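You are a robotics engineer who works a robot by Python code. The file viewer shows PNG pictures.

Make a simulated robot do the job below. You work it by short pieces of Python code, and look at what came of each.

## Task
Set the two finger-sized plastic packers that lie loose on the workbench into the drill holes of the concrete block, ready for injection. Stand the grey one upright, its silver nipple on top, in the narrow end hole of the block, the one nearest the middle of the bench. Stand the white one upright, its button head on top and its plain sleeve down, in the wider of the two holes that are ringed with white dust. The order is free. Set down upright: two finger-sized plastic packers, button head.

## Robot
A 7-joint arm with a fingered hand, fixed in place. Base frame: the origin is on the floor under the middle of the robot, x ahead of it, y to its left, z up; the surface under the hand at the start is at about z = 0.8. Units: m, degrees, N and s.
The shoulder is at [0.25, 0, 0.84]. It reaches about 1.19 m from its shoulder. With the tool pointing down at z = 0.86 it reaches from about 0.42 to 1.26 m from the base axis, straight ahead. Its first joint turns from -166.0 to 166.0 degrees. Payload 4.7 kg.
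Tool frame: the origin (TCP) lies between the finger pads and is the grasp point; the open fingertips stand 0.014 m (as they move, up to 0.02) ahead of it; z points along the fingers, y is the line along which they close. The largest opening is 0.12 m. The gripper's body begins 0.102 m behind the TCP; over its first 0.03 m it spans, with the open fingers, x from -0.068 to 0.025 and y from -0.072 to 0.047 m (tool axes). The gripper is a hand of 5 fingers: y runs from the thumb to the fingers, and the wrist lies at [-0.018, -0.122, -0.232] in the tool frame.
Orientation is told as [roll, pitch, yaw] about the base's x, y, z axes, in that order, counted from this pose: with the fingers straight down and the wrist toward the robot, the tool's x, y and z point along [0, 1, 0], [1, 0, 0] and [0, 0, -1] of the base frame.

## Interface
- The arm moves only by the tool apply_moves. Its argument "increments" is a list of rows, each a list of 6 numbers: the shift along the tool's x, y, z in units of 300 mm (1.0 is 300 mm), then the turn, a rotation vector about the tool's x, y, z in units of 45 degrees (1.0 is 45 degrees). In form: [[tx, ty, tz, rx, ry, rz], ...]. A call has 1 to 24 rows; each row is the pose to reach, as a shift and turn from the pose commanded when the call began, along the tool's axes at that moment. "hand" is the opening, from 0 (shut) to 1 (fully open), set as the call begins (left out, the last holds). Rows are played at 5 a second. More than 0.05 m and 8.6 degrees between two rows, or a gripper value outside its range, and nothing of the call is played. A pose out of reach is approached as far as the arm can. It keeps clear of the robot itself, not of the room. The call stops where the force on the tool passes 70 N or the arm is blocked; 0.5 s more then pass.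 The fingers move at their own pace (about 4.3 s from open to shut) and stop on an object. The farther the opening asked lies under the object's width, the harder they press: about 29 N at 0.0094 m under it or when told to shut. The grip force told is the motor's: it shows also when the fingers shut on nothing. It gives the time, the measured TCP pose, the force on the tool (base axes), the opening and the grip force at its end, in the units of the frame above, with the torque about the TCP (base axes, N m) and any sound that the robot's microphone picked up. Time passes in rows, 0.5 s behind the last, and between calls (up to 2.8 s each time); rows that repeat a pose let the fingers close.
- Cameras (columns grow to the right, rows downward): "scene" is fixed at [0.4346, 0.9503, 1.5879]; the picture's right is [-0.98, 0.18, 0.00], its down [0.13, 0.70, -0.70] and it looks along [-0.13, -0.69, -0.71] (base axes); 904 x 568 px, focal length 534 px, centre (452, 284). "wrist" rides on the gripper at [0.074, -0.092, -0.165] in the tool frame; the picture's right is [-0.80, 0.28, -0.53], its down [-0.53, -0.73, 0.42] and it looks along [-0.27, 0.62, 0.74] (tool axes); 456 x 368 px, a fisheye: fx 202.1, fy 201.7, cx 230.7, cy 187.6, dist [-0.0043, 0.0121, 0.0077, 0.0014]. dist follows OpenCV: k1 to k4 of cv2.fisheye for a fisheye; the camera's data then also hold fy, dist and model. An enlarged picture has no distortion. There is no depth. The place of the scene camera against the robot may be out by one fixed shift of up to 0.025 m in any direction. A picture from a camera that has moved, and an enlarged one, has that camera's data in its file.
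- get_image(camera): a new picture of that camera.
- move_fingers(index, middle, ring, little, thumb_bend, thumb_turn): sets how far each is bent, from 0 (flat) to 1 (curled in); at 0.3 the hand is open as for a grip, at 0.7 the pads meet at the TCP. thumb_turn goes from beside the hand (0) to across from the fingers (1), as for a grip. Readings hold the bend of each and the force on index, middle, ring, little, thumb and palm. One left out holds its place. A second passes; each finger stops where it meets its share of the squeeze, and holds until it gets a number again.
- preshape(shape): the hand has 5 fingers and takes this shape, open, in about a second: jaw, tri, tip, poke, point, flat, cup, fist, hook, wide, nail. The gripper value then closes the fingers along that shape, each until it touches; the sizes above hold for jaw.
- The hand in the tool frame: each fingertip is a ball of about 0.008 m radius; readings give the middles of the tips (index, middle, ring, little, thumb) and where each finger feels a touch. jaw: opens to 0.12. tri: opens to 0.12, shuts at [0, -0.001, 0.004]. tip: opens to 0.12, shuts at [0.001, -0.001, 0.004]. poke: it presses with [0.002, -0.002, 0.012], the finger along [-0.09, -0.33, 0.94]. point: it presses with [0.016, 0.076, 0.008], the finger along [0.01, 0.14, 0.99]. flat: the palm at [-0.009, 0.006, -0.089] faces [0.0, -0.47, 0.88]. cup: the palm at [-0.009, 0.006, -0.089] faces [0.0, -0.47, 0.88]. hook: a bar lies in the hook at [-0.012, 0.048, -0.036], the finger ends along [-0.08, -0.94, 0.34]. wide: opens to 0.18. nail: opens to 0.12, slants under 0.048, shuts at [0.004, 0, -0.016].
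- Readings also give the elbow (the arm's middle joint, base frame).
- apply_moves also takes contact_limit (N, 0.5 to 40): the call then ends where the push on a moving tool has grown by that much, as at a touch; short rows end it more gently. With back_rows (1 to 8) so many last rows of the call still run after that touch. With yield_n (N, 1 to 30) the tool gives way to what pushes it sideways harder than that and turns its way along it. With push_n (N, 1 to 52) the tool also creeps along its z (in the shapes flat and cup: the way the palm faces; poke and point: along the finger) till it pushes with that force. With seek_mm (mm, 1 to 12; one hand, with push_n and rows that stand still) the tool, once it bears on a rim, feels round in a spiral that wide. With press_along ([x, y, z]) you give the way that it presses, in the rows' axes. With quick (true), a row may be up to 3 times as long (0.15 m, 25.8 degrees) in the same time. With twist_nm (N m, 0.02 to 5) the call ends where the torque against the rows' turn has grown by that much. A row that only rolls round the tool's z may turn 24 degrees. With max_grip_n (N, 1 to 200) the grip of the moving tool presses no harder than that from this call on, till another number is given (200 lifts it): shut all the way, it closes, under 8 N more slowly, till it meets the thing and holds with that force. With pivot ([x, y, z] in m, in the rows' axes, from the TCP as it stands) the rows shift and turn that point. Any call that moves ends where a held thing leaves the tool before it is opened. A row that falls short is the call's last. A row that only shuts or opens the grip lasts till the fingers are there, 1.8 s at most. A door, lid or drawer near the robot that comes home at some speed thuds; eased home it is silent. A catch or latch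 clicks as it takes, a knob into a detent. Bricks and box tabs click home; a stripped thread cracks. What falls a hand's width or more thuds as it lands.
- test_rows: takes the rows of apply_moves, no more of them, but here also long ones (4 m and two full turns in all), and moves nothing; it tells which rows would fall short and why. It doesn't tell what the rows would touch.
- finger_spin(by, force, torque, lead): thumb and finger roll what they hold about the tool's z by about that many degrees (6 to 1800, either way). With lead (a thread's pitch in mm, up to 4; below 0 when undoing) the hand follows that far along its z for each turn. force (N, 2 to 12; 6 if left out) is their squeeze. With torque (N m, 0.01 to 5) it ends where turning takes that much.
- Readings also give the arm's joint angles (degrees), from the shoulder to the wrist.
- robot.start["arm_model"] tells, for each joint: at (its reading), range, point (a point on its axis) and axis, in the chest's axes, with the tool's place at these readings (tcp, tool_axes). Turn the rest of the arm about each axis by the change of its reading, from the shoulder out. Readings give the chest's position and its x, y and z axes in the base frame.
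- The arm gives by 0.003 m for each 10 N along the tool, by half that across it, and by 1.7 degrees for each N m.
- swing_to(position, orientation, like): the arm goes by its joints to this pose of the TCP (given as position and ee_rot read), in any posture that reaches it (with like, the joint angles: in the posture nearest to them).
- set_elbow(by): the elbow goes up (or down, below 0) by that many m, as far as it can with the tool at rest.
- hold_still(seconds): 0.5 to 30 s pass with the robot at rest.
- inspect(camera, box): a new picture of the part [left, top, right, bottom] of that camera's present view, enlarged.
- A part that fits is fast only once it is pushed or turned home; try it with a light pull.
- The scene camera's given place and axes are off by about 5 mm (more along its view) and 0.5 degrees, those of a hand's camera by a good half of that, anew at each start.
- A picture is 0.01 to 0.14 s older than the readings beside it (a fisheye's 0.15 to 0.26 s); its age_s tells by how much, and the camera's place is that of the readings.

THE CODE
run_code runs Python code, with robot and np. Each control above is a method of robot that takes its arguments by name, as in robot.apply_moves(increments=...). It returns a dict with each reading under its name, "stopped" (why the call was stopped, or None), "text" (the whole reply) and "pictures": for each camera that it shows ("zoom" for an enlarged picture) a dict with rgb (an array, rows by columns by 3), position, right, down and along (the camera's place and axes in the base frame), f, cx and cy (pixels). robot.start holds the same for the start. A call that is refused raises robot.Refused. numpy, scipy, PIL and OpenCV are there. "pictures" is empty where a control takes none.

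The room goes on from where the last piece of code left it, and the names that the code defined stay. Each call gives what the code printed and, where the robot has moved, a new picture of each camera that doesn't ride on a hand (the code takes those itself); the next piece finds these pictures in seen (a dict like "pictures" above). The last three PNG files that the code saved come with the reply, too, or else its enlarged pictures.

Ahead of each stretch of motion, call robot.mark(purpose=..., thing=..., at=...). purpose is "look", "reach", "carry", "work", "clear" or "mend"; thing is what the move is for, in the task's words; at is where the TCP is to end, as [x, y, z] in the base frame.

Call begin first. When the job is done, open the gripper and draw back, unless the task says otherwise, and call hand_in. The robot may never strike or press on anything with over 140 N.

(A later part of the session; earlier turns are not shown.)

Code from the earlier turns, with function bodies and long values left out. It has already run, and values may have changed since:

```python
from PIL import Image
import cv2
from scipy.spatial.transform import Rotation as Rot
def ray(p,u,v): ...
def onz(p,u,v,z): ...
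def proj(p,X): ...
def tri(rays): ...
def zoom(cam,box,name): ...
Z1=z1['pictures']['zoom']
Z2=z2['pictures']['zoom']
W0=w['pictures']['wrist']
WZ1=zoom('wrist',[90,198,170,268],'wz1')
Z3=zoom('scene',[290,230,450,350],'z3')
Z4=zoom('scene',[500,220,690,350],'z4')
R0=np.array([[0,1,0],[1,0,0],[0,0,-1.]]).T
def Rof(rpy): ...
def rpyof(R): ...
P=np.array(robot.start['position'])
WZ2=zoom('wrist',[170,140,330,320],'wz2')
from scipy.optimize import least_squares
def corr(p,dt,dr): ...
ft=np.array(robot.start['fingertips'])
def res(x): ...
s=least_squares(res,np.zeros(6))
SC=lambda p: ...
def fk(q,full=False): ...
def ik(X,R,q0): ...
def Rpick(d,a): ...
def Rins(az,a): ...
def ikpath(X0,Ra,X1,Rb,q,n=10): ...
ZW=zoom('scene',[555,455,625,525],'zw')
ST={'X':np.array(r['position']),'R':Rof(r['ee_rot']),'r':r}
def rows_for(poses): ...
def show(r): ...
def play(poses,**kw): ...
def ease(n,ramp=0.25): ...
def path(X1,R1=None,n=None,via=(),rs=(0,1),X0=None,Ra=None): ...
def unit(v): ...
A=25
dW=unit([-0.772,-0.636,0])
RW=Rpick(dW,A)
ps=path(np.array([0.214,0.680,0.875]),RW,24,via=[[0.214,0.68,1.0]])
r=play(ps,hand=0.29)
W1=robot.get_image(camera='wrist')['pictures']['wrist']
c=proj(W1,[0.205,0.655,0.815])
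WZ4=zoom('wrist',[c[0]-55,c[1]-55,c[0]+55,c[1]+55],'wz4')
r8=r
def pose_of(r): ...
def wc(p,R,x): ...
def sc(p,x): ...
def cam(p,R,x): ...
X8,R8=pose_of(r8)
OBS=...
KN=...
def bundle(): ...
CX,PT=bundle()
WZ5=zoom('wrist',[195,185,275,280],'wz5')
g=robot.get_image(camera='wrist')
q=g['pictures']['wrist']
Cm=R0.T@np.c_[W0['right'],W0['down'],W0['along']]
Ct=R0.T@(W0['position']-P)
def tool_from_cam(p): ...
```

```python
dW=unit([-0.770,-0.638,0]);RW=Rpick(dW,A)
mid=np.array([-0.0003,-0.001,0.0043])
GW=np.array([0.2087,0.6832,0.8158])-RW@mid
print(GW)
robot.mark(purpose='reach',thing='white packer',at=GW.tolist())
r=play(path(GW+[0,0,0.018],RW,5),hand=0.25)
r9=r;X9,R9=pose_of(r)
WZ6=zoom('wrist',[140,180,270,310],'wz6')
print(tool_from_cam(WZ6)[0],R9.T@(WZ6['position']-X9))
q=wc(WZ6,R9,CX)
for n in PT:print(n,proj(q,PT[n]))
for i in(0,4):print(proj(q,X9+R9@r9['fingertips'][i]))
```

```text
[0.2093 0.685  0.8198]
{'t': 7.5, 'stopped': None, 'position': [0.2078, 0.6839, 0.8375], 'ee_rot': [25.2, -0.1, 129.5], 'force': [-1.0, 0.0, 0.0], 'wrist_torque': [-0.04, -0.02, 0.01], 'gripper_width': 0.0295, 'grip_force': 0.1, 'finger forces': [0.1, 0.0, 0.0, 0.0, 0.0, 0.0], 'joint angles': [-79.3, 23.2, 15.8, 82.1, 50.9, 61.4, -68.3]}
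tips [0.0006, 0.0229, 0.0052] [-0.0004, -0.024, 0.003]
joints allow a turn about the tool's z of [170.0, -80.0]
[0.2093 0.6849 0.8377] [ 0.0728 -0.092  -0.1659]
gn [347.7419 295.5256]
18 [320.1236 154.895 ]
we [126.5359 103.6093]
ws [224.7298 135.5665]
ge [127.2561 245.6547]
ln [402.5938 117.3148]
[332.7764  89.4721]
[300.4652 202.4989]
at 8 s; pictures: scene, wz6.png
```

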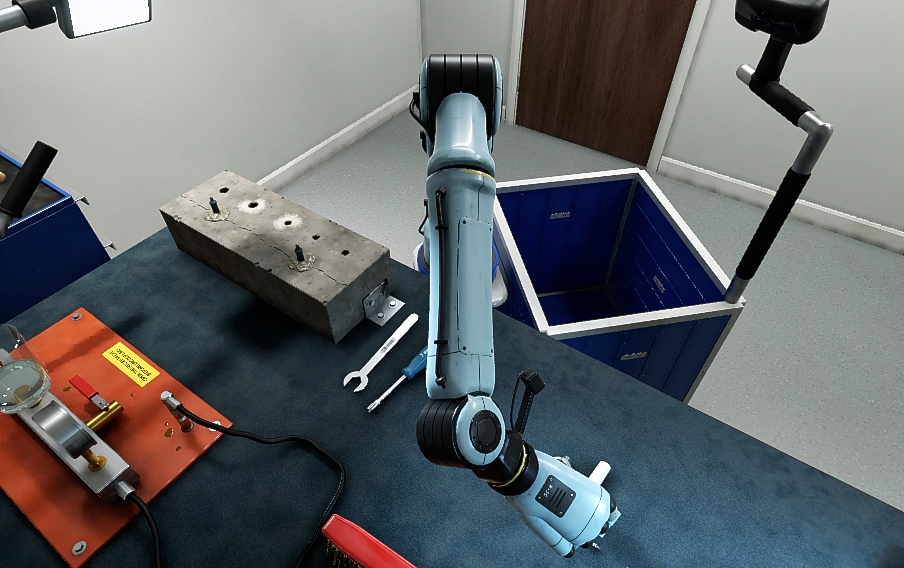

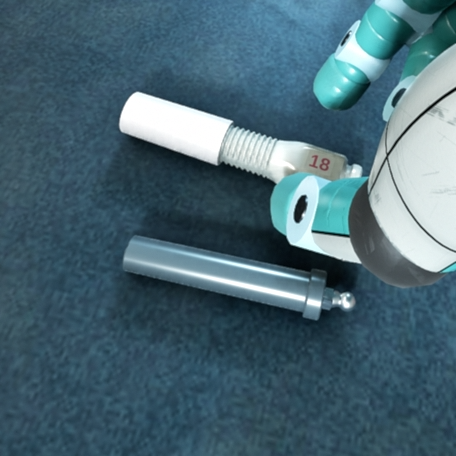

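```python
VW={'s':None,0:(P,R0),8:(X8,R8),9:(X9,R9)}
def vid(R): return 's' if R is None else (0 if R is R0 else 8)
OB={n:[(p,vid(R),uv,sg) for p,R,uv,sg in v] for n,v in OBS.items()}
for n,uv in dict(gn=(347,301),we=(128,111),ws=(226,142),ge=(128,254)).items(): OB[n].append((WZ6,9,uv,1.5))
OB['18'].append((WZ6,9,(319.5,162),1.5))
KS=[(Z4,P+R0@ft[0],(215,480),10),(Z4,P+R0@ft[4],(682,394),10)]
KW=[(WZ5,r8['fingertips'][0],(228,105),4),(WZ2,ft[0],(193,89),4),(WZ2,ft[4],(122,348),8),(WZ6,r9['fingertips'][0],(335,88),3)]
def wct(p,x): return wc(p,tool_from_cam(p)[1],x)
EXTRA=[]
def bundle2(verbose=True):
    names=list(OB);vs=[v for v in VW if v!='s'];k=12+6*len(vs)
    def cm(p,v,x):
        if v=='s':return sc(p,x)
        j=12+6*vs.index(v);return corr(wc(p,VW[v][1],x),x[j:j+3],x[j+3:j+6])
    TK=[tool_from_cam(p) for p,*_ in KW]
    def f(x):
        r=list(x[:3]/0.013)+list(x[3:6]/np.radians(0.35))+list(x[6:9]/0.002)+list(x[9:12]/np.radians(0.2))
        for i in range(len(vs)): r+=list(x[12+6*i:15+6*i]/0.0007)+list(x[15+6*i:18+6*i]/np.radians(0.1))
        for p,X,uv,sg in KS: r+=list((proj(sc(p,x),X)-uv)/sg)
        for (p,t,uv,sg),(X,R) in zip(KW,TK): r+=list((proj(wc(p,R,x),X+R@t)-uv)/sg)
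        pts={n:x[k+3*i:k+3+3*i] for i,n in enumerate(names)}
        for n in names:
            for p,v,uv,sg in OB[n]: r+=list((proj(cm(p,v,x),pts[n])-uv)/sg)
        for e in EXTRA:r+=list(e(pts))
        return r
    x0=np.r_[CX,np.zeros(6*len(vs))]
    x0=np.r_[x0,np.concatenate([tri([ray(cm(p,v,x0),*uv) for p,v,uv,sg in OB[n]])[0] for n in names])]
    o=least_squares(f,x0,x_scale=0.001);sd=np.sqrt(np.diag(np.linalg.inv(o.jac.T@o.jac)))
    pts={n:o.x[k+3*i:k+3+3*i] for i,n in enumerate(names)}
    if verbose:
        print(o.x[:12],sd[:12]);print(o.x[12:k].reshape(-1,6));print('rms',np.sqrt(np.mean(o.fun**2)),'max',np.abs(o.fun).max())
        for i,n in enumerate(names):print(n,pts[n],sd[k+3*i:k+3+3*i])
    return o.x[:12],pts,(lambda p,v:cm(p,v,o.x))
CX,PT,CM=bundle2()
def in_tool(p,v,X):
    # place of a world point in the tool frame, by way of that view
    q=CM(p,v);c=np.linalg.solve(np.c_[q['right'],q['down'],q['along']],X-q['position'])
    q0=wct(p,CX);Xw=q0['position']+np.c_[q0['right'],q0['down'],q0['along']]@c
    Xt,Rt=tool_from_cam(p);return Rt.T@(Xw-Xt)
ax=unit(PT['ws']-PT['we']);G=PT['18']-[0,0,0.0095]
t=in_tool(WZ6,9,G);dlt=R9@(t-[0,-0.0005,0.0041]);print(t,dlt,'along',dlt@dW,'lat',dlt@R9[:,1])
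```

```text
[-0.0005 -0.0038 -0.0246  0.0051 -0.0032  0.0004  0.002  -0.0048 -0.0016
  0.0034  0.0033  0.0004] [0.0043 0.005  0.0049 0.0051 0.0047 0.0046 0.001  0.001  0.0012 0.0029
 0.0028 0.0031]
[[-0.0002  0.0003  0.0001  0.0008  0.0005  0.0007]
 [ 0.0007 -0.0005 -0.0002 -0.0009 -0.0012 -0.0003]
 [-0.0005  0.0001  0.0004  0.0001  0.001  -0.    ]]
rms 0.5529499196036946 max 2.39150876035825
gn [0.2536 0.6673 0.8096] [0.0007 0.0008 0.0025]
18 [0.2093 0.6839 0.8202] [0.0008 0.0008 0.0024]
we [0.1479 0.633  0.8093] [0.0009 0.0007 0.0023]
ws [0.18   0.6598 0.8101] [0.0008 0.0007 0.0024]
ge [0.1991 0.6117 0.8071] [0.0008 0.0007 0.0026]
ln [0.208  0.7304 0.8043] [0.0009 0.001  0.0028]
[-0.0115 -0.0014  0.0249] [ 0.0018  0.0003 -0.0237] along -0.0015951728149585101 lat -0.0009350320972145054
at 8 s; pictures: none, as the robot has not moved
```

```python
X=ST['X']+RW[:,1]*(-0.0007)+dW*(-0.0006)
robot.mark(purpose='reach',thing='white packer',at=[float(X[0]),float(X[1]),0.813])
zs=[0.833,0.828,0.824,0.821,0.819,0.817,0.8155,0.814,0.8125,0.811,0.8095,0.808]
r=play([(np.array([X[0],X[1],z]),RW) for z in zs],contact_limit=2.5)
print(r['text'])
r10=r;X10,R10=pose_of(r)
WZ7=zoom('wrist',[140,180,270,310],'wz7');print(tool_from_cam(WZ7)[0],X)
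```

```text
{'t': 10.0, 'stopped': "stopped in row 10: the force on the tool changed by as much as was asked; the commanded pose now lies on the row's line, as far along as the tool got", 'position': [0.2091, 0.684, 0.816], 'ee_rot': [25.2, -0.1, 129.5], 'force': [-0.2, 0.8, 0.3], 'wrist_torque': [0.04, -0.04, -0.02], 'gripper_width': 0.0312, 'grip_force': 0.0, 'finger forces': [0.0, 0.0, 0.0, 0.0, 1.0, 0.1], 'joint angles': [-79.2, 23.8, 17.0, 82.5, 51.8, 60.0, -70.4]}
tips [0.0006, 0.0229, 0.0052] [-0.0004, -0.024, 0.003]
touch [None, None, None, None, [-0.0061, -0.0263, 0.014]]
joints allow a turn about the tool's z of [170.0, -80.0]
stopped in row 10 the force on the tool changed by as much as was asked; the commanded pose now lies on the row's line, as far along as the tool got
t: 10.0
position: [0.2091, 0.684, 0.816]
ee_rot: [25.2, -0.1, 129.5]
force: [-0.2, 0.8, 0.3]
wrist_torque: [0.04, -0.04, -0.02]
gripper_width: 0.0312
grip_force: 0.0
shape: tip
bend: [0.6, 0.93, 0.95, 0.96, 0.6, 1.0]
finger forces: [0.0, 0.0, 0.0, 0.0, 1.0, 0.1]
fingertips: [[0.0006, 0.0229, 0.0052], [-0.0101, -0.0051, -0.0556], [-0.029, -0.0082, -0.0659], [-0.043, -0.0102, -0.073], [-0.0004, -0.024, 0.003]]
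touch: [-, -, -, -, [-0.0061, -0.0263, 0.014]]
joint angles: [-79.2, 23.8, 17.0, 82.5, 51.8, 60.0, -70.4]
elbow: [0.3043, 0.2857, 1.2191]
joints allow a turn about the tool's z of: [170.0, -80.0]
chest position: [0.2494, 0.0004, 0.8401]
chest axes: [[1.0, 0.0, -0.0001], [0.0, 1.0, -0.0002], [0.0001, 0.0002, 1.0]]
stopped in row 10: the force on the tool changed by as much as was asked; the commanded pose now lies on the row's line, as far along as the tool got
[0.212  0.6841 0.8146] [0.2102 0.6848 0.8378]
at 10 s; pictures: scene, wz7.png
```

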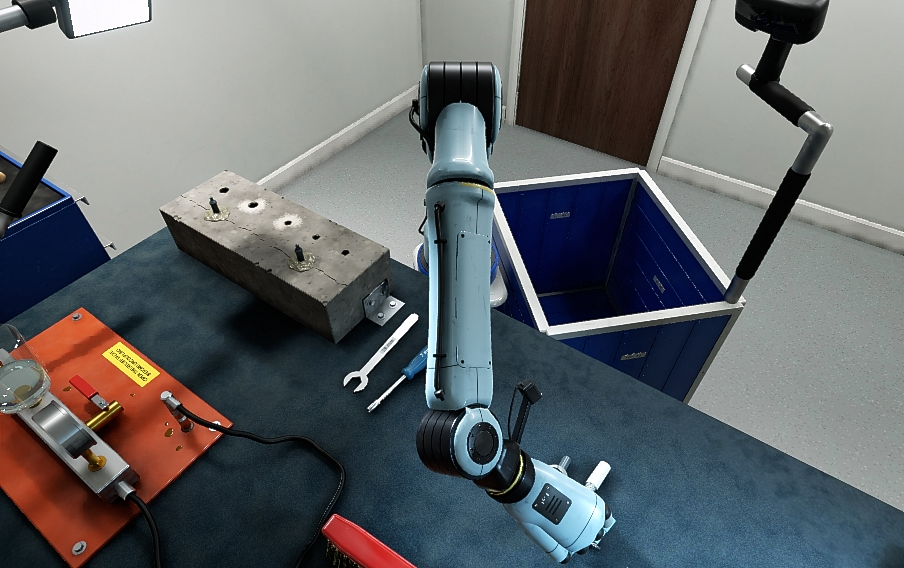

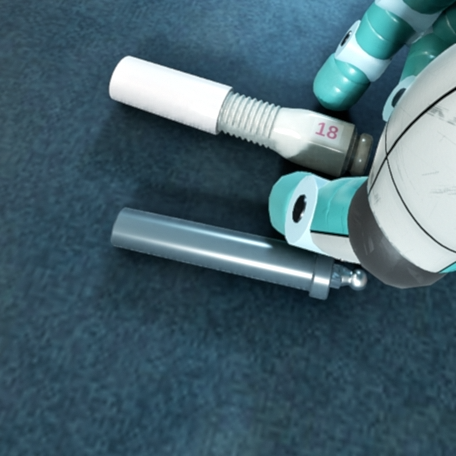

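```python
ST['X']=np.array([X[0],X[1],0.8152]);ST['R']=RW
Xg=ST['X']+[0,0,0.0005]
r=play([(Xg,RW)]*4,hand=0.0,max_grip_n=15)
print(r['text'])
WZ8=zoom('wrist',[140,180,270,310],'wz8')
```

```text
{'t': 12.1, 'stopped': None, 'position': [0.2093, 0.6841, 0.8161], 'ee_rot': [25.2, -0.1, 129.5], 'force': [0.2, 0.1, 0.2], 'wrist_torque': [-0.03, 0.0, -0.01], 'gripper_width': 0.0188, 'grip_force': 6.5, 'finger forces': [5.3, 0.1, 0.1, 0.1, 5.1, 0.1], 'joint angles': [-79.2, 23.8, 17.0, 82.5, 51.9, 60.0, -70.5]}
tips [0.0016, 0.0152, 0.0034] [-0.0005, -0.019, 0.0033]
mean force [0.17, -0.13, 0.15]
touch [[0.0006, 0.0093, 0.0049], None, None, None, [-0.001, -0.0123, 0.006]]
joints allow a turn about the tool's z of [170.0, -80.0]
t: 12.1
position: [0.2093, 0.6841, 0.8161]
ee_rot: [25.2, -0.1, 129.5]
force: [0.2, 0.1, 0.2]
mean force: [0.17, -0.13, 0.15]
wrist_torque: [-0.03, 0.0, -0.01]
gripper_width: 0.0188
grip_force: 6.5
shape: tip
bend: [0.65, 1.0, 1.0, 1.0, 0.63, 1.0]
finger forces: [5.3, 0.1, 0.1, 0.1, 5.1, 0.1]
fingertips: [[0.0016, 0.0152, 0.0034], [-0.0103, -0.003, -0.0694], [-0.0304, -0.0073, -0.0772], [-0.0442, -0.0076, -0.0828], [-0.0005, -0.019, 0.0033]]
touch: [[0.0006, 0.0093, 0.0049], -, -, -, [-0.001, -0.0123, 0.006]]
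joint angles: [-79.2, 23.8, 17.0, 82.5, 51.9, 60.0, -70.5]
elbow: [0.3043, 0.2857, 1.2191]
joints allow a turn about the tool's z of: [170.0, -80.0]
chest position: [0.2494, 0.0004, 0.8401]
chest axes: [[1.0, 0.0, -0.0001], [0.0, 1.0, -0.0002], [0.0001, 0.0002, 1.0]]
at 12 s; pictures: scene, wz8.png
```

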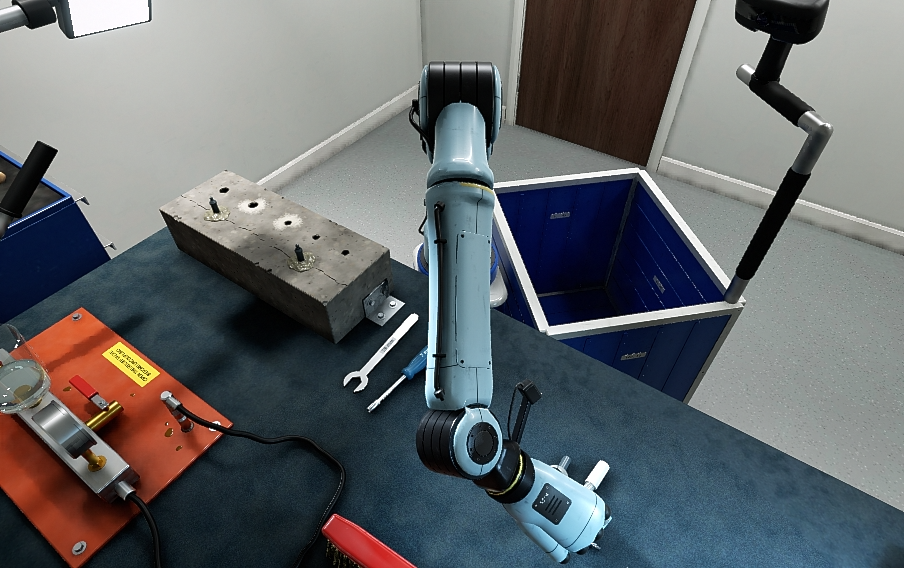

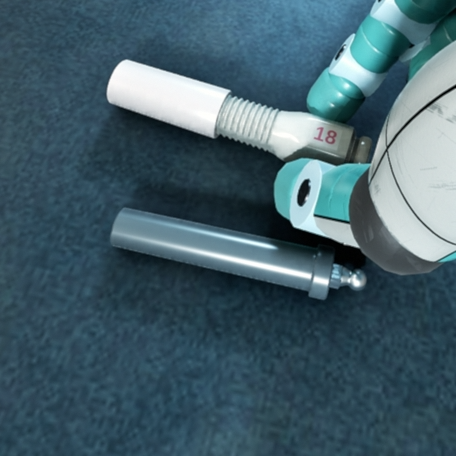

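```python
robot.mark(purpose='carry',thing='white packer',at=[0.673,0.02,1.02])
r=play(path(ST['X']+[0,0,0.035],RW,6))
WZ9=zoom('wrist',[140,180,270,310],'wz9')
Z9=zoom('scene',[550,440,650,540],'z9')
zt=0.800
b1=onz(sc(Z3,CX),288,541,zt);top=tri([ray(sc(Z3,CX),240,350),(b1,np.array([0,0,1.]))])[0];print(top)
for n,uv in dict(hG=(678,376),h2=(557,314),h3=(444,256),hW=(303,184),h5=(185,124),gp1=(497,408),gp2=(153,212),c1=(855,360),c2=(192,40),c3=(0,245)).items():
    print(n,onz(sc(Z2,CX),*uv,top[2]))
ZH=zoom('scene',[235,185,305,240],'zh')
```

```text
{'t': 13.7, 'stopped': None, 'position': [0.2089, 0.6854, 0.8516], 'ee_rot': [25.1, -0.2, 129.5], 'force': [0.5, -0.1, 0.0], 'wrist_torque': [0.02, 0.0, 0.02], 'gripper_width': 0.0188, 'grip_force': 6.7, 'finger forces': [5.3, 0.0, 0.0, 0.0, 4.8, 0.1], 'joint angles': [-79.2, 22.7, 15.5, 81.5, 50.3, 62.2, -67.1]}
tips [0.0016, 0.0152, 0.0034] [-0.0005, -0.019, 0.0033]
touch [[0.0011, 0.0089, 0.0056], None, None, None, [-0.001, -0.0119, 0.006]]
joints allow a turn about the tool's z of [170.0, -80.0]
[0.536  0.3251 0.9081]
hG [0.4971 0.2044 0.9081]
h2 [0.5503 0.1514 0.9081]
h3 [0.6031 0.0988 0.9081]
hW [0.6735 0.029  0.9081]
h5 [ 0.7366 -0.0335  0.9081]
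gp1 [0.5767 0.211  0.9081]
gp2 [0.7437 0.0386 0.9081]
c1 [0.418  0.2081 0.9081]
c2 [ 0.7416 -0.1113  0.9081]
c3 [0.8127 0.0517 0.9081]
at 14 s; pictures: scene, wz9.png, z9.png, zh.png
```

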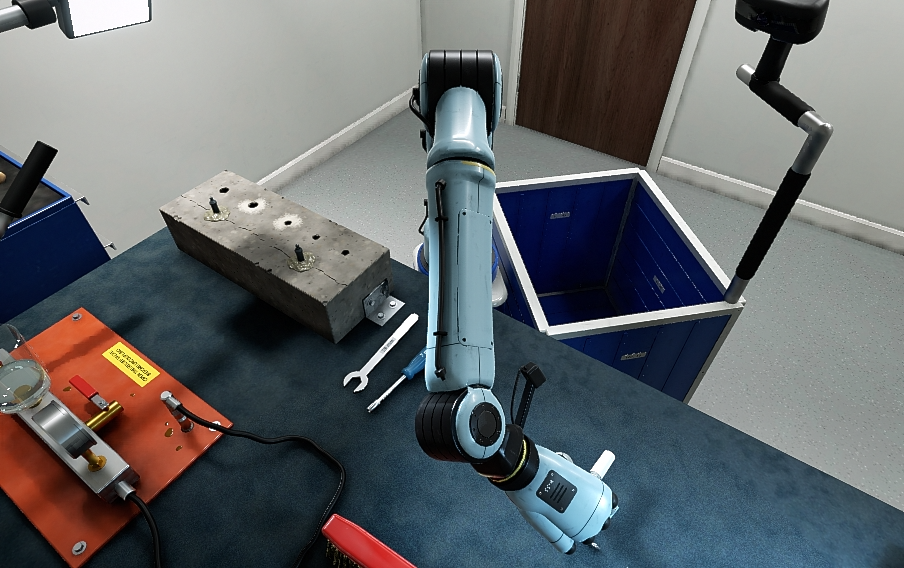

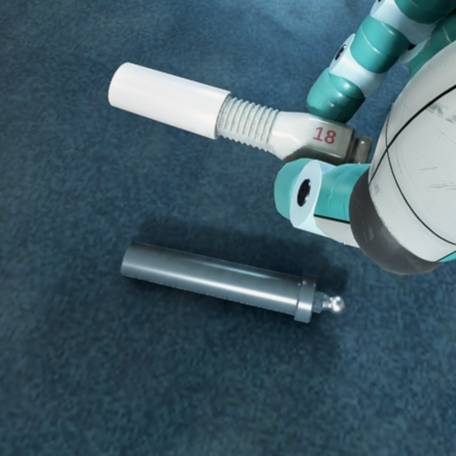

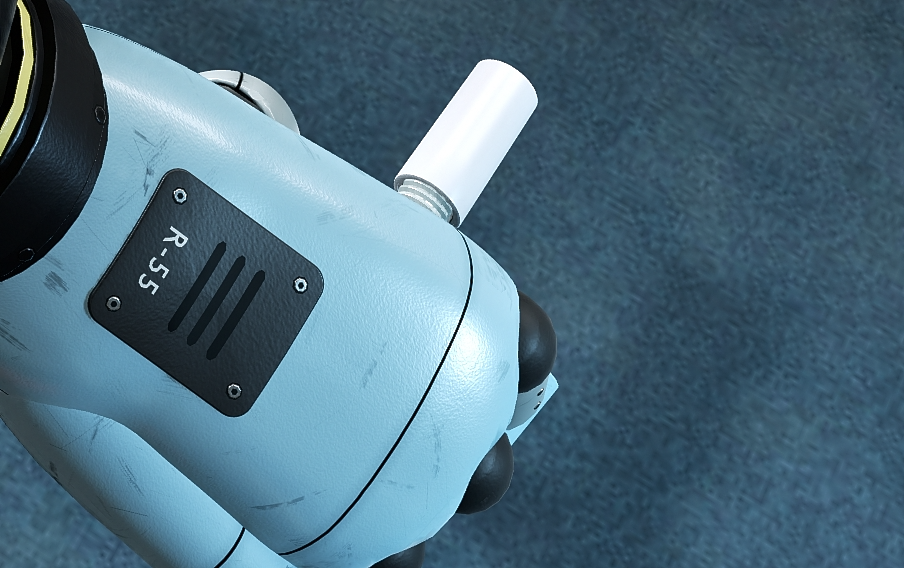

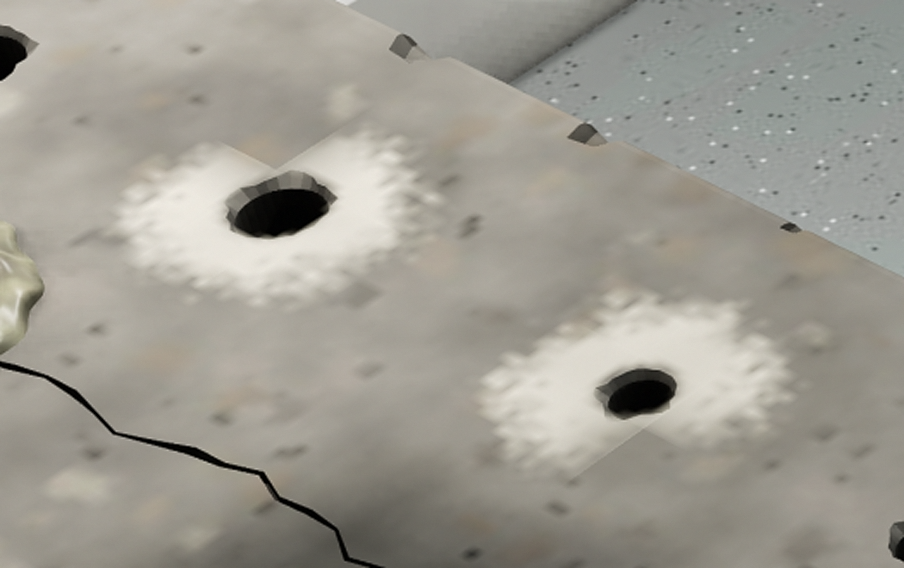

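```python
def path(X1,R1=None,n=None,via=(),rs=(0,1),X0=None,Ra=None,ramp=0.25):
    X0=ST['X'] if X0 is None else X0;Ra=ST['R'] if Ra is None else Ra
    R1=Ra if R1 is None else R1
    C=np.array([X0,*via,X1],float);rv=Rot.from_matrix(R1@Ra.T).as_rotvec();out=[]
    def bz(t):
        c=C.copy()
        while len(c)>1:c=c[:-1]*(1-t)+c[1:]*t
        return c[0]
    T=np.linspace(0,1,200);B=np.array([bz(t) for t in T]);L=np.r_[0,np.cumsum(np.linalg.norm(np.diff(B,axis=0),axis=1)+1e-12)];L/=L[-1]
    for t in ease(n,ramp):
        u=np.clip((t-rs[0])/(rs[1]-rs[0]),0,1)
        out.append((bz(np.interp(t,L,T)),Rot.from_rotvec(rv*u).as_matrix()@Ra))
    return out
def audit(ps,tip):
    q=np.array(ST['r']['joint angles']);Xl,Rl=ST['X'],ST['R']
    for X,R in ps:
        q,e=ik(X,R,q)
        print(X.round(3),'tip',(X+R@tip).round(3),'cam',(X+R@Ct).round(3),q.round(0),round(e,1),round(np.linalg.norm(X-Xl),3),round(np.degrees(Rot.from_matrix(R@Rl.T).magnitude()),1));Xl,Rl=X,R
    print(robot.test_rows(increments=rows_for(ps))['text'])
aW=26.2
dT=np.array([np.cos(np.radians(aW)),0,np.sin(np.radians(aW))]);tipW=np.array([0,-0.0017,0.0063])+0.079*dT
HW=np.array([0.6735,0.029,0.908])
RI=Rins(-62,aW)
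XI=HW+[0,0,0.025]-RI@tipW
ps=path(XI,RI,24,via=[[0.25,0.63,1.02],[0.62,0.20,1.12]],ramp=0.23)
audit(ps,tipW)
```

```text
[0.211 0.683 0.855] tip [0.149 0.63  0.847] cam [0.27  0.614 1.036] [-79.  22.  15.  82.  49.  62. -66.] 0.0 0.004 0.6
[0.215 0.679 0.866] tip [0.152 0.627 0.857] cam [0.267 0.609 1.049] [-79.  21.  15.  82.  48.  62. -64.] 0.0 0.013 1.9
[0.222 0.669 0.883] tip [0.158 0.62  0.872] cam [0.265 0.6   1.069] [-79.  19.  14.  84.  45.  61. -61.] 0.0 0.021 3.1
[0.235 0.653 0.905] tip [0.169 0.607 0.89 ] cam [0.263 0.584 1.093] [-79.  16.  13.  85.  40.  60. -56.] 0.0 0.03 4.3
[0.254 0.63  0.928] tip [0.187 0.587 0.909] cam [0.264 0.563 1.119] [-79.  12.  12.  88.  35.  59. -50.] 0.0 0.038 5.6
[0.279 0.599 0.952] tip [0.211 0.561 0.928] cam [0.267 0.535 1.144] [-78.   7.  11.  91.  27.  59. -43.] 0.0 0.047 6.8
[0.305 0.567 0.972] tip [0.237 0.533 0.943] cam [0.271 0.508 1.164] [-77.   3.  10.  93.  20.  59. -37.] 0.0 0.047 6.8
[0.333 0.533 0.99 ] tip [0.265 0.503 0.954] cam [0.277 0.481 1.178] [-76.  -0.  10.  96.  13.  59. -31.] 0.0 0.047 6.8
[0.36  0.498 1.005] tip [0.294 0.473 0.964] cam [0.284 0.455 1.188] [-75.  -4.   9.  98.   6.  60. -26.] 0.0 0.047 6.8
[0.388 0.463 1.018] tip [0.324 0.442 0.971] cam [0.293 0.429 1.194] [-74.  -7.   9. 100.  -1.  61. -21.] 0.0 0.047 6.8
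[0.416 0.427 1.029] tip [0.355 0.41  0.977] cam [0.303 0.404 1.196] [-72. -11.   8. 103.  -8.  62. -17.] 0.0 0.047 6.8
[0.444 0.391 1.038] tip [0.387 0.377 0.981] cam [0.315 0.38  1.194] [-71. -14.   8. 105. -15.  62. -13.] 0.0 0.047 6.8
[0.472 0.355 1.046] tip [0.42  0.343 0.984] cam [0.329 0.356 1.189] [-69. -16.   8. 107. -21.  63.  -9.] 0.0 0.047 6.8
[0.5   0.317 1.051] tip [0.452 0.309 0.985] cam [0.344 0.332 1.181] [-67. -19.   9. 110. -27.  63.  -6.] 0.0 0.047 6.8
[0.527 0.28  1.056] tip [0.486 0.273 0.985] cam [0.362 0.309 1.17 ] [-64. -22.   9. 112. -34.  63.  -3.] 0.0 0.047 6.8
[0.554 0.242 1.058] tip [0.519 0.237 0.984] cam [0.382 0.285 1.156] [-61. -24.  10. 115. -40.  62.   0.] 0.0 0.047 6.8
[0.58  0.203 1.058] tip [0.552 0.199 0.981] cam [0.404 0.261 1.139] [-57. -26.  11. 118. -47.  61.   4.] 0.0 0.047 6.8
[0.606 0.164 1.055] tip [0.584 0.161 0.976] cam [0.427 0.236 1.119] [-52. -28.  12. 120. -54.  59.   8.] 0.0 0.047 6.8
[0.63  0.125 1.049] tip [0.615 0.121 0.968] cam [0.452 0.211 1.095] [-47. -30.  14. 123. -62.  56.  14.] 0.0 0.047 6.8
[0.648 0.092 1.04 ] tip [0.638 0.088 0.959] cam [0.473 0.19  1.072] [-43. -31.  17. 124. -69.  54.  20.] 0.0 0.038 5.6
[0.66  0.067 1.031] tip [0.655 0.062 0.95 ] cam [0.488 0.173 1.052] [-39. -32.  19. 126. -75.  53.  26.] 0.0 0.03 4.3
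[0.667 0.049 1.023] tip [0.666 0.044 0.941] cam [0.499 0.161 1.036] [-37. -33.  21. 127. -80.  52.  31.] 0.0 0.021 3.1
[0.671 0.038 1.017] tip [0.672 0.033 0.935] cam [0.504 0.154 1.025] [-35. -33.  22. 127. -83.  52.  34.] 0.0 0.013 1.9
[0.672 0.035 1.015] tip [0.674 0.029 0.933] cam [0.506 0.151 1.021] [-35. -33.  23. 127. -84.  52.  35.] 0.0 0.004 0.6
every row is in reach
fingertips at the last pose, as now bent (base frame): [[0.688, 0.039, 1.013], [0.643, 0.085, 1.055], [0.642, 0.083, 1.077], [0.64, 0.081, 1.092], [0.657, 0.023, 1.014]]
at 14 s; pictures: scene
```

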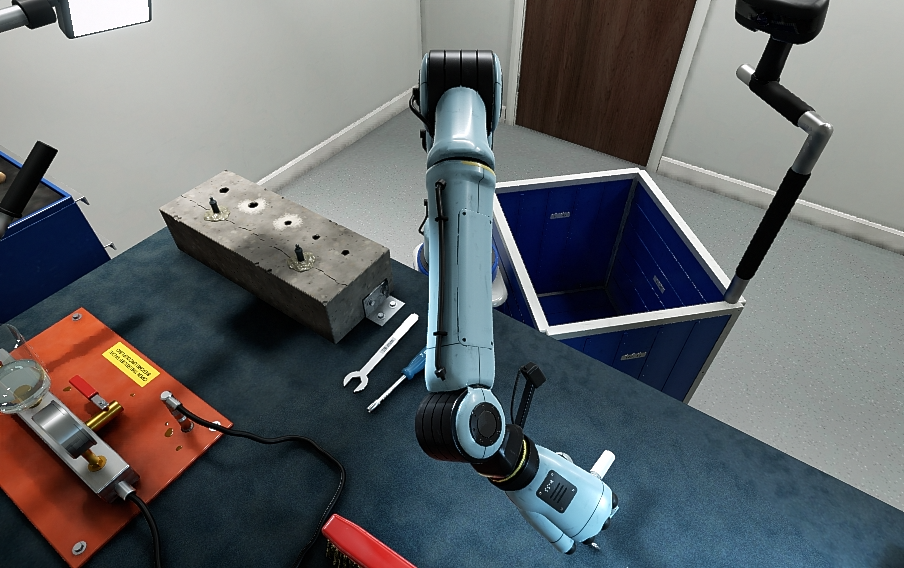

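```python
robot.mark(purpose='carry',thing='white packer',at=(XI-[0,0,0.06]).tolist())
r=play(ps);r11=r;X11,R11=pose_of(r)
W2=robot.get_image(camera='wrist')['pictures']['wrist'];Image.fromarray(W2['rgb']).resize((912,736)).save('w.png')
WZ10=zoom('wrist',[125,160,255,290],'wz10')
Z10=zoom('scene',[200,130,300,225],'z10')
print(tool_from_cam(WZ10)[0],ST['X'])
```

```text
{'t': 19.0, 'stopped': None, 'position': [0.6725, 0.033, 1.0145], 'ee_rot': [-63.8, -0.2, 27.9], 'force': [0.4, -0.7, -0.2], 'wrist_torque': [0.01, 0.01, 0.0], 'gripper_width': 0.0177, 'grip_force': 6.9, 'finger forces': [5.3, 0.1, 0.1, 0.0, 5.1, 0.0], 'joint angles': [-35.0, -34.1, 24.0, 126.8, -83.8, 52.2, 35.2]}
tips [0.0005, 0.0152, 0.0041] [0.0019, -0.0181, 0.0031]
touch [[0.0009, 0.0089, 0.0047], None, None, None, [0.0006, -0.0107, 0.005]]
joints allow a turn about the tool's z of [110.0, -210.0]
[0.6716 0.0342 1.0161] [0.6723 0.0348 1.0148]
at 19 s; pictures: scene, w.png, wz10.png, z10.png
```

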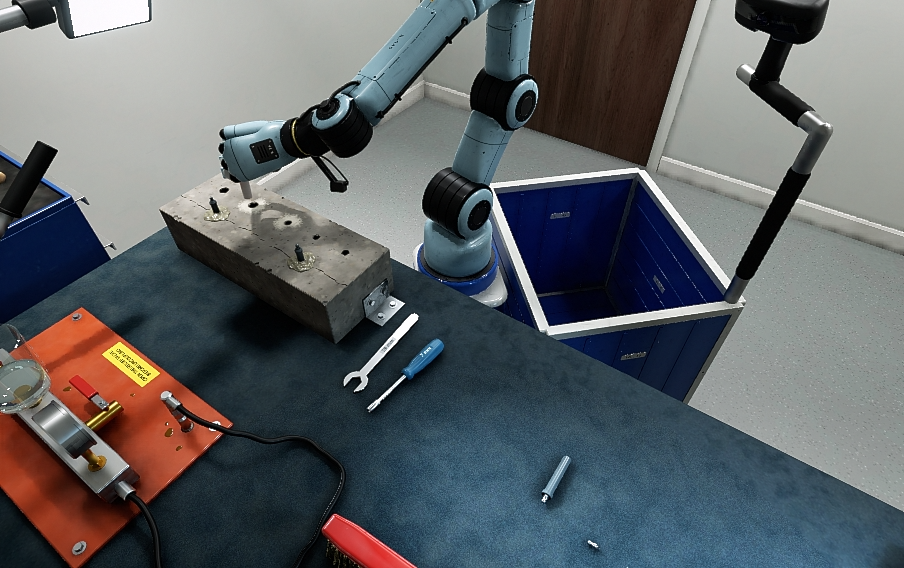

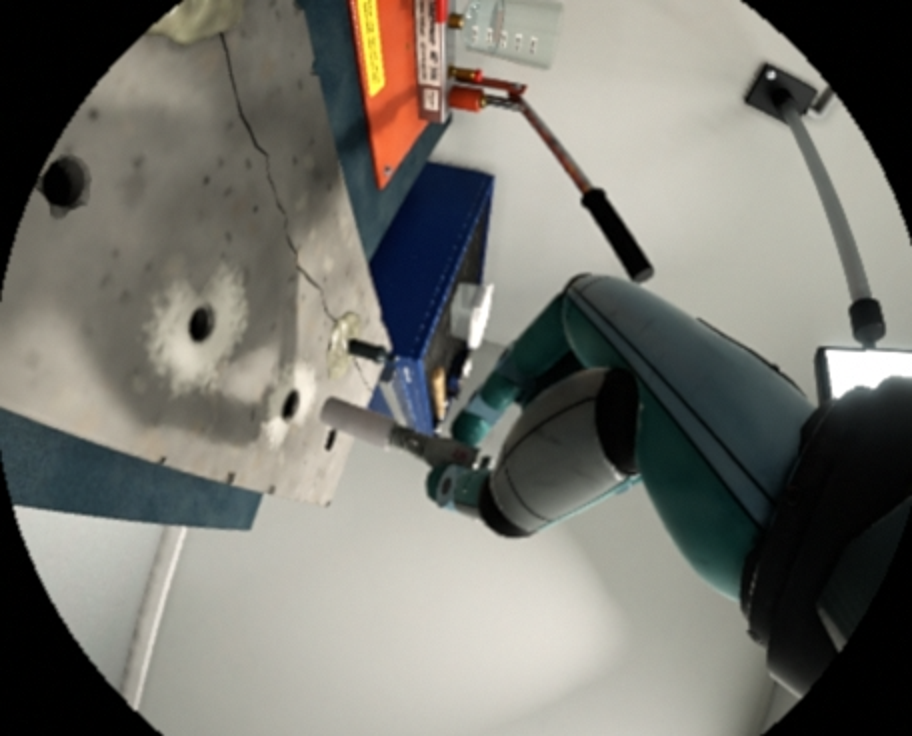

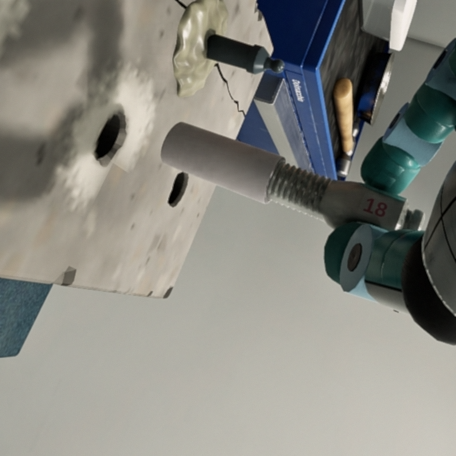

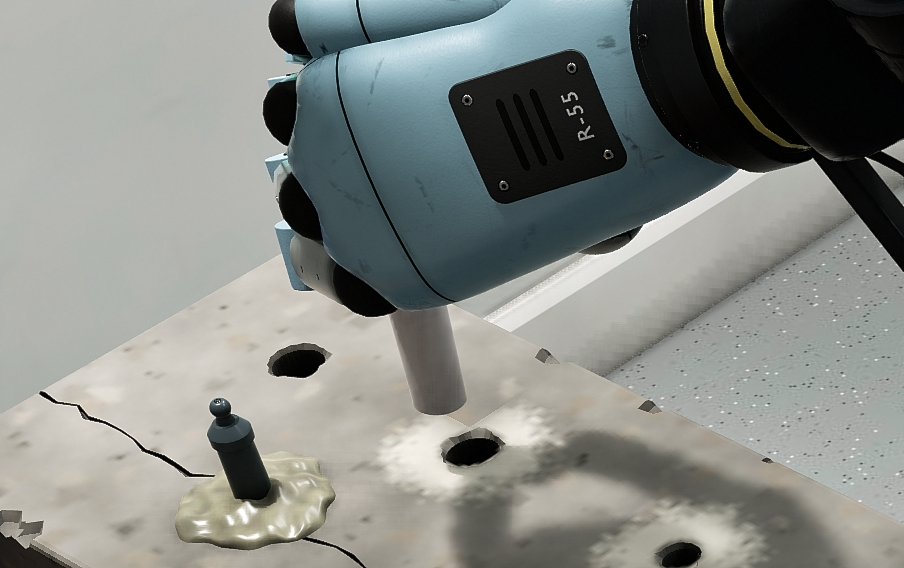

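```python
WZ11=zoom('wrist',[132,175,212,250],'wz11')
Z11=zoom('scene',[225,172,275,217],'z11')
WZ12=zoom('wrist',[10,60,190,240],'wz12')
def up(p,name,k=2,box=None,pts=()):
    im=p['rgb'];x0=y0=0
    if box: x0,y0,x1,y1=box;im=im[y0:y1,x0:x1]
    im=cv2.resize(im,None,fx=k,fy=k,interpolation=cv2.INTER_CUBIC).copy()
    for uv in pts: cv2.circle(im,(int(round((uv[0]-x0+.5)*k-.5)),int(round((uv[1]-y0+.5)*k-.5))),1,(255,0,0),-1)
    Image.fromarray(im).save(name+'.png')
up(WZ11,'wz11');up(WZ12,'wz12')
print(WZ11['f'],Z11['f'])
```

```text
995.2 6737.6
at 19 s; pictures: z11.png, wz11.png, wz12.png
```

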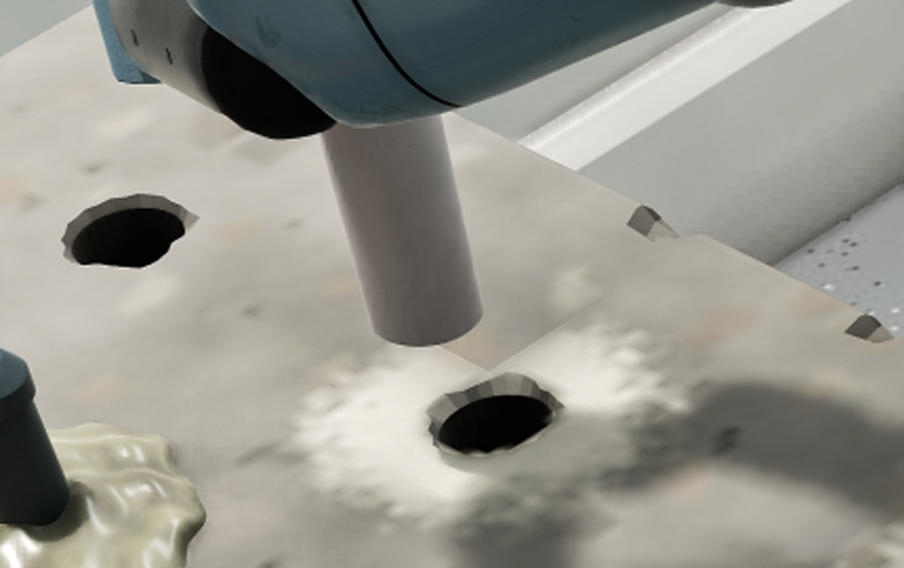

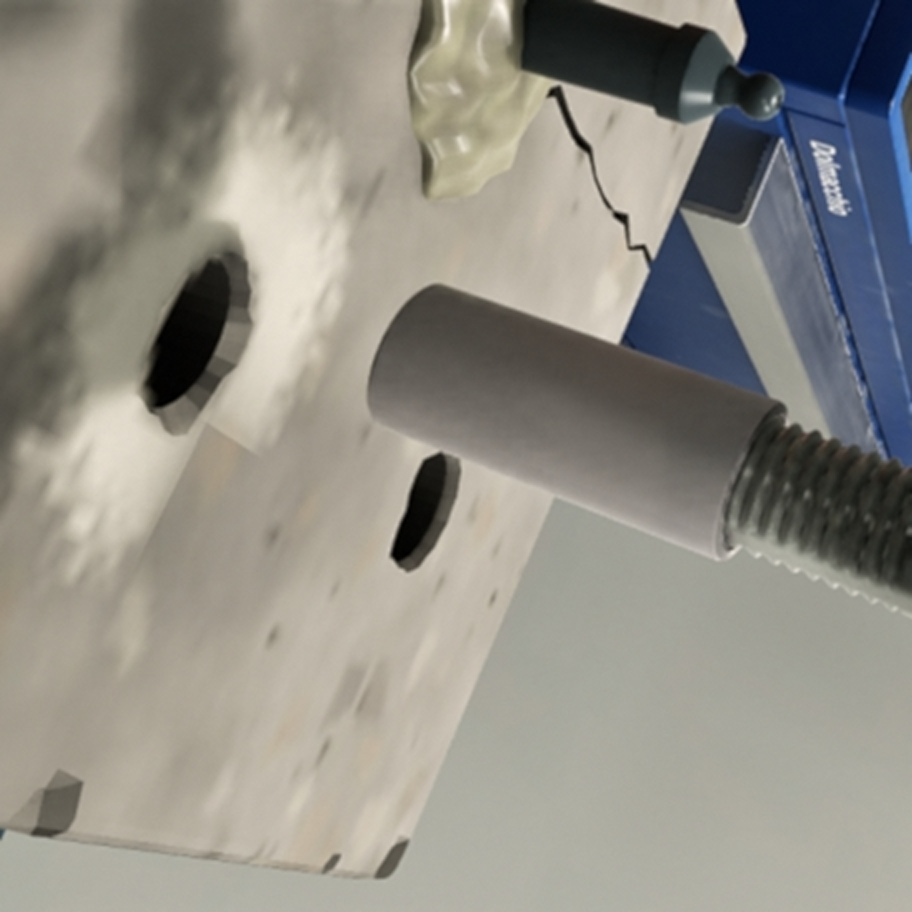

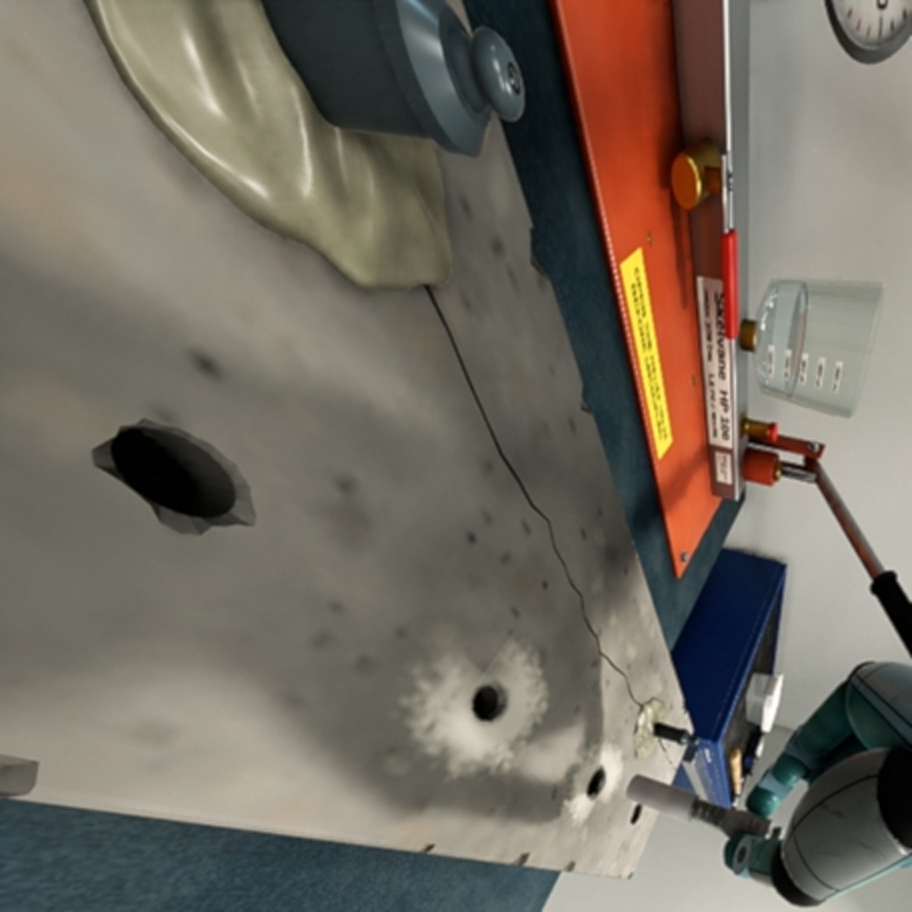

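```python
from scipy.ndimage import map_coordinates,gaussian_filter
h2=lambda u,v:((u+.5)/2-.5,(v+.5)/2-.5)
VW[11]=(X11,R11)
OB['notch']=[(Z11,'s',(488,370),3),(WZ11,11,h2(210,424),1.5)]
OB['gp2']=[(Z10,'s',(220,408),1.5),(WZ11,11,h2(760,96),1.5)]
OB['gp1']=[(Z2,'s',(482,350),1.5),(WZ12,11,h2(497,75),4)]
OB['h3']=[(ZH,'s',(642,398),3),(WZ12,11,h2(486,702),1)]
OB['h2']=[(Z3,'s',(197,37),2),(WZ12,11,h2(175,473),4)]
OB['hW']=[(Z11,'s',(496,427),3),(WZ11,11,h2(186,333),1.5)]
OB['h5']=[(Z11,'s',(128,241),3),(WZ11,11,h2(416,507),1.5)]
EXTRA[:]=[lambda p:[(p['ws'][2]-0.8095)/0.001,(p['h2'][2]-p['hW'][2])/0.0004,(p['h3'][2]-p['hW'][2])/0.0004,(p['h5'][2]-p['hW'][2])/0.0004]]
CX,PT,CM=bundle2()
def edge(img,uv,n,w,sign=0):
    t=np.arange(-w,w+.01,.25);xy=uv[None]+t[:,None]*n[None]
    pr=np.stack([map_coordinates(img[...,c],[xy[:,1],xy[:,0]],order=1,mode='nearest') for c in range(3)],1)
    gr=np.gradient(gaussian_filter(pr,(2.5,0),mode='nearest'),axis=0)
    g=np.linalg.norm(gr,axis=1) if sign==0 else sign*gr.sum(1)
    i=np.argmax(g);return xy[i],g[i]
def basis(a):
    u=unit(np.cross(a,[0.3,1,0.1]));return u,np.cross(a,u)
def circ_res(p,uv,C,a,rad):
    u,v=basis(a);th=np.linspace(0,2*np.pi,361);Xs=C+rad*(np.outer(np.cos(th),u)+np.outer(np.sin(th),v))
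    d=Xs-p['position'];z=d@p['along'];Q=np.c_[p['cx']+p['f']*(d@p['right'])/z,p['cy']+p['f']*(d@p['down'])/z]
    i=np.argmin(np.linalg.norm((Q[:-1]+Q[1:])/2-uv,axis=1));t=unit(Q[i+1]-Q[i]);e=uv-Q[i];return e[0]*t[1]-e[1]*t[0]
def fit_cyl(views,T,a,rad,ws=(6,3,2),cham=0.0003):
    # views: (picture, s0, s1, use_tip); a points from the tip up
    for w in ws:
        data=[]
        for p,s0,s1,ut in views:
            img=p['rgb'].astype(float);k=1.6 if p['f']>3000 else 1
            e=p['position']-T;e-=a*(e@a);D=np.linalg.norm(e);e/=D;n=np.cross(a,e)
            for sg in(1,-1):
                off=rad*(sg*n*np.sqrt(1-(rad/D)**2)+e*rad/D)
                t=unit(proj(p,T+off+a*.01)-proj(p,T+off))
                for s_ in np.linspace(s0,s1,20): data.append((p,'s',edge(img,proj(p,T+off+a*s_),np.array([-t[1],t[0]]),w*k)[0]))
            if ut:
                for th in np.linspace(-1,1,11):
                    c=lambda th:proj(p,T+(rad-cham)*(e*np.cos(th)+n*np.sin(th)));t=unit(c(th+.01)-c(th))
                    data.append((p,'t',edge(img,c(th),np.array([-t[1],t[0]]),w*k)[0]))
        u,v=basis(a)
        def f(x):
            T_=x[:3];a_=unit(a+x[3]*u+x[4]*v);out=[]
            for p,kd,uv in data:
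                if kd=='s':
                    o,d=ray(p,*uv);out.append((abs((o-T_)@unit(np.cross(d,a_)))-x[5])*p['f']/np.linalg.norm(o-T_))
                else: out.append(circ_res(p,uv,T_,a_,x[5]-cham))
            return out
        o=least_squares(f,np.r_[T,0,0,rad],x_scale=0.001,loss='soft_l1',f_scale=0.4)
        T,a,rad=o.x[:3],unit(a+o.x[3]*u+o.x[4]*v),o.x[5]
    print('cyl tip',T,'axis',a,'rad',round(rad,5),'med res',np.median(abs(o.fun)).round(2),'tilt',np.degrees(np.arccos(abs(a[2]))).round(2))
    return T,a,rad,data
def fit_hole(views,C,rad,ws=(4,2.5,2),span=1.75):
    a=np.array([0,0,1.])
    for w in ws:
        data=[]
        for p in views:
            img=np.log(p['rgb'].astype(float)+15);e=C-p['position'];e[2]=0;e=unit(e);n=np.cross(a,e)
            for th in np.linspace(-span,span,25):
                c=lambda th:proj(p,C+rad*(e*np.cos(th)+n*np.sin(th)));t=unit(c(th+.01)-c(th));nn=np.array([-t[1],t[0]])
                if nn@(c(th)-proj(p,C))<0:nn=-nn
                data.append((p,'h',edge(img,c(th),nn,w,1)[0]))
        o=least_squares(lambda x:[circ_res(p,uv,x[:3],a,x[3]) for p,_,uv in data],np.r_[C,rad],x_scale=.001,loss='soft_l1',f_scale=.4)
        C,rad=o.x[:3],o.x[3]
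    print('hole',C,round(rad,5),np.median(abs(o.fun)).round(2));return C,rad,data
cs,cw=CM(Z11,'s'),CM(WZ11,11)
T0=tri([ray(cs,428,317),ray(cw,*h2(410,353))]);print(T0)
n1=np.cross(ray(cs,428,317)[1],ray(cs,383,125)[1]);n2=np.cross(ray(cw,*h2(410,353))[1],ray(cw,*h2(752,480))[1])
a0=unit(np.cross(n1,n2));a0*=np.sign(a0[2]);print(a0)
T,a,rad,dc=fit_cyl([(cs,.002,.032,1),(cw,.002,.039,1)],T0[0],a0,.0088)
C,hr,dh=fit_hole([cs,cw],PT['hW'],.0095)
up(cs,'a',2,(280,90,620,480),[d[2] for d in dc+dh if d[0] is cs]);up(cw,'b',2,None,[d[2] for d in dc+dh if d[0] is cw])
print('tool tip',in_tool(WZ11,11,T),'grip pt',in_tool(WZ11,11,T+a*0.079),R11.T@a)
```

```text
[ 0.0009  0.0011 -0.0207  0.0013 -0.004  -0.      0.0026 -0.0057 -0.0022
  0.002   0.0018  0.0005] [0.004  0.0027 0.0031 0.0037 0.0042 0.0029 0.0009 0.0008 0.001  0.0025
 0.0026 0.0029]
[[-0.0002  0.0003  0.0001  0.0008  0.0004  0.0008]
 [ 0.0008 -0.0005 -0.0003 -0.0009 -0.0013 -0.0003]
 [-0.0005  0.0001  0.0003  0.0001  0.0008 -0.0001]
 [-0.0001  0.0001 -0.0001 -0.0002 -0.0002  0.0003]]
rms 0.49598138510861733 max 2.831768211600999
gn [0.254  0.6673 0.8088] [0.0007 0.0007 0.0013]
18 [0.2095 0.684  0.8195] [0.0007 0.0007 0.0013]
we [0.1478 0.6329 0.8088] [0.0008 0.0007 0.0013]
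ws [0.18   0.6597 0.8095] [0.0007 0.0007 0.0009]
ge [0.1992 0.6114 0.8065] [0.0007 0.0007 0.0015]
ln [0.2082 0.7307 0.803 ] [0.0008 0.0008 0.0017]
notch [0.6786 0.011  0.9115] [0.0022 0.002  0.0015]
gp2 [0.7444 0.041  0.9496] [0.0022 0.0016 0.0012]
gp1 [0.578  0.2129 0.9488] [0.0013 0.0013 0.0013]
h3 [0.6059 0.094  0.9088] [0.0017 0.0016 0.0014]
h2 [0.5523 0.1476 0.9087] [0.0014 0.0015 0.0014]
hW [0.6772 0.0229 0.9087] [0.0021 0.0019 0.0014]
h5 [ 0.741  -0.0408  0.9085] [0.0025 0.0023 0.0014]
(array([0.6806, 0.0272, 0.9337]), [np.float64(1.0507787628861567e-05), np.float64(1.0507787628721227e-05)])
[-0.0802  0.0012  0.9968]
cyl tip [0.6811 0.0266 0.9339] axis [-0.0899  0.0177  0.9958] rad 0.00858 med res 0.4 tilt 5.26
hole [0.6774 0.0228 0.908 ] 0.00907 0.46
tool tip [0.0687 0.0045 0.0465] grip pt [ 0.0002 -0.0008  0.0075] [-0.8682 -0.0676 -0.4916]
at 19 s; pictures: a.png, b.png
```

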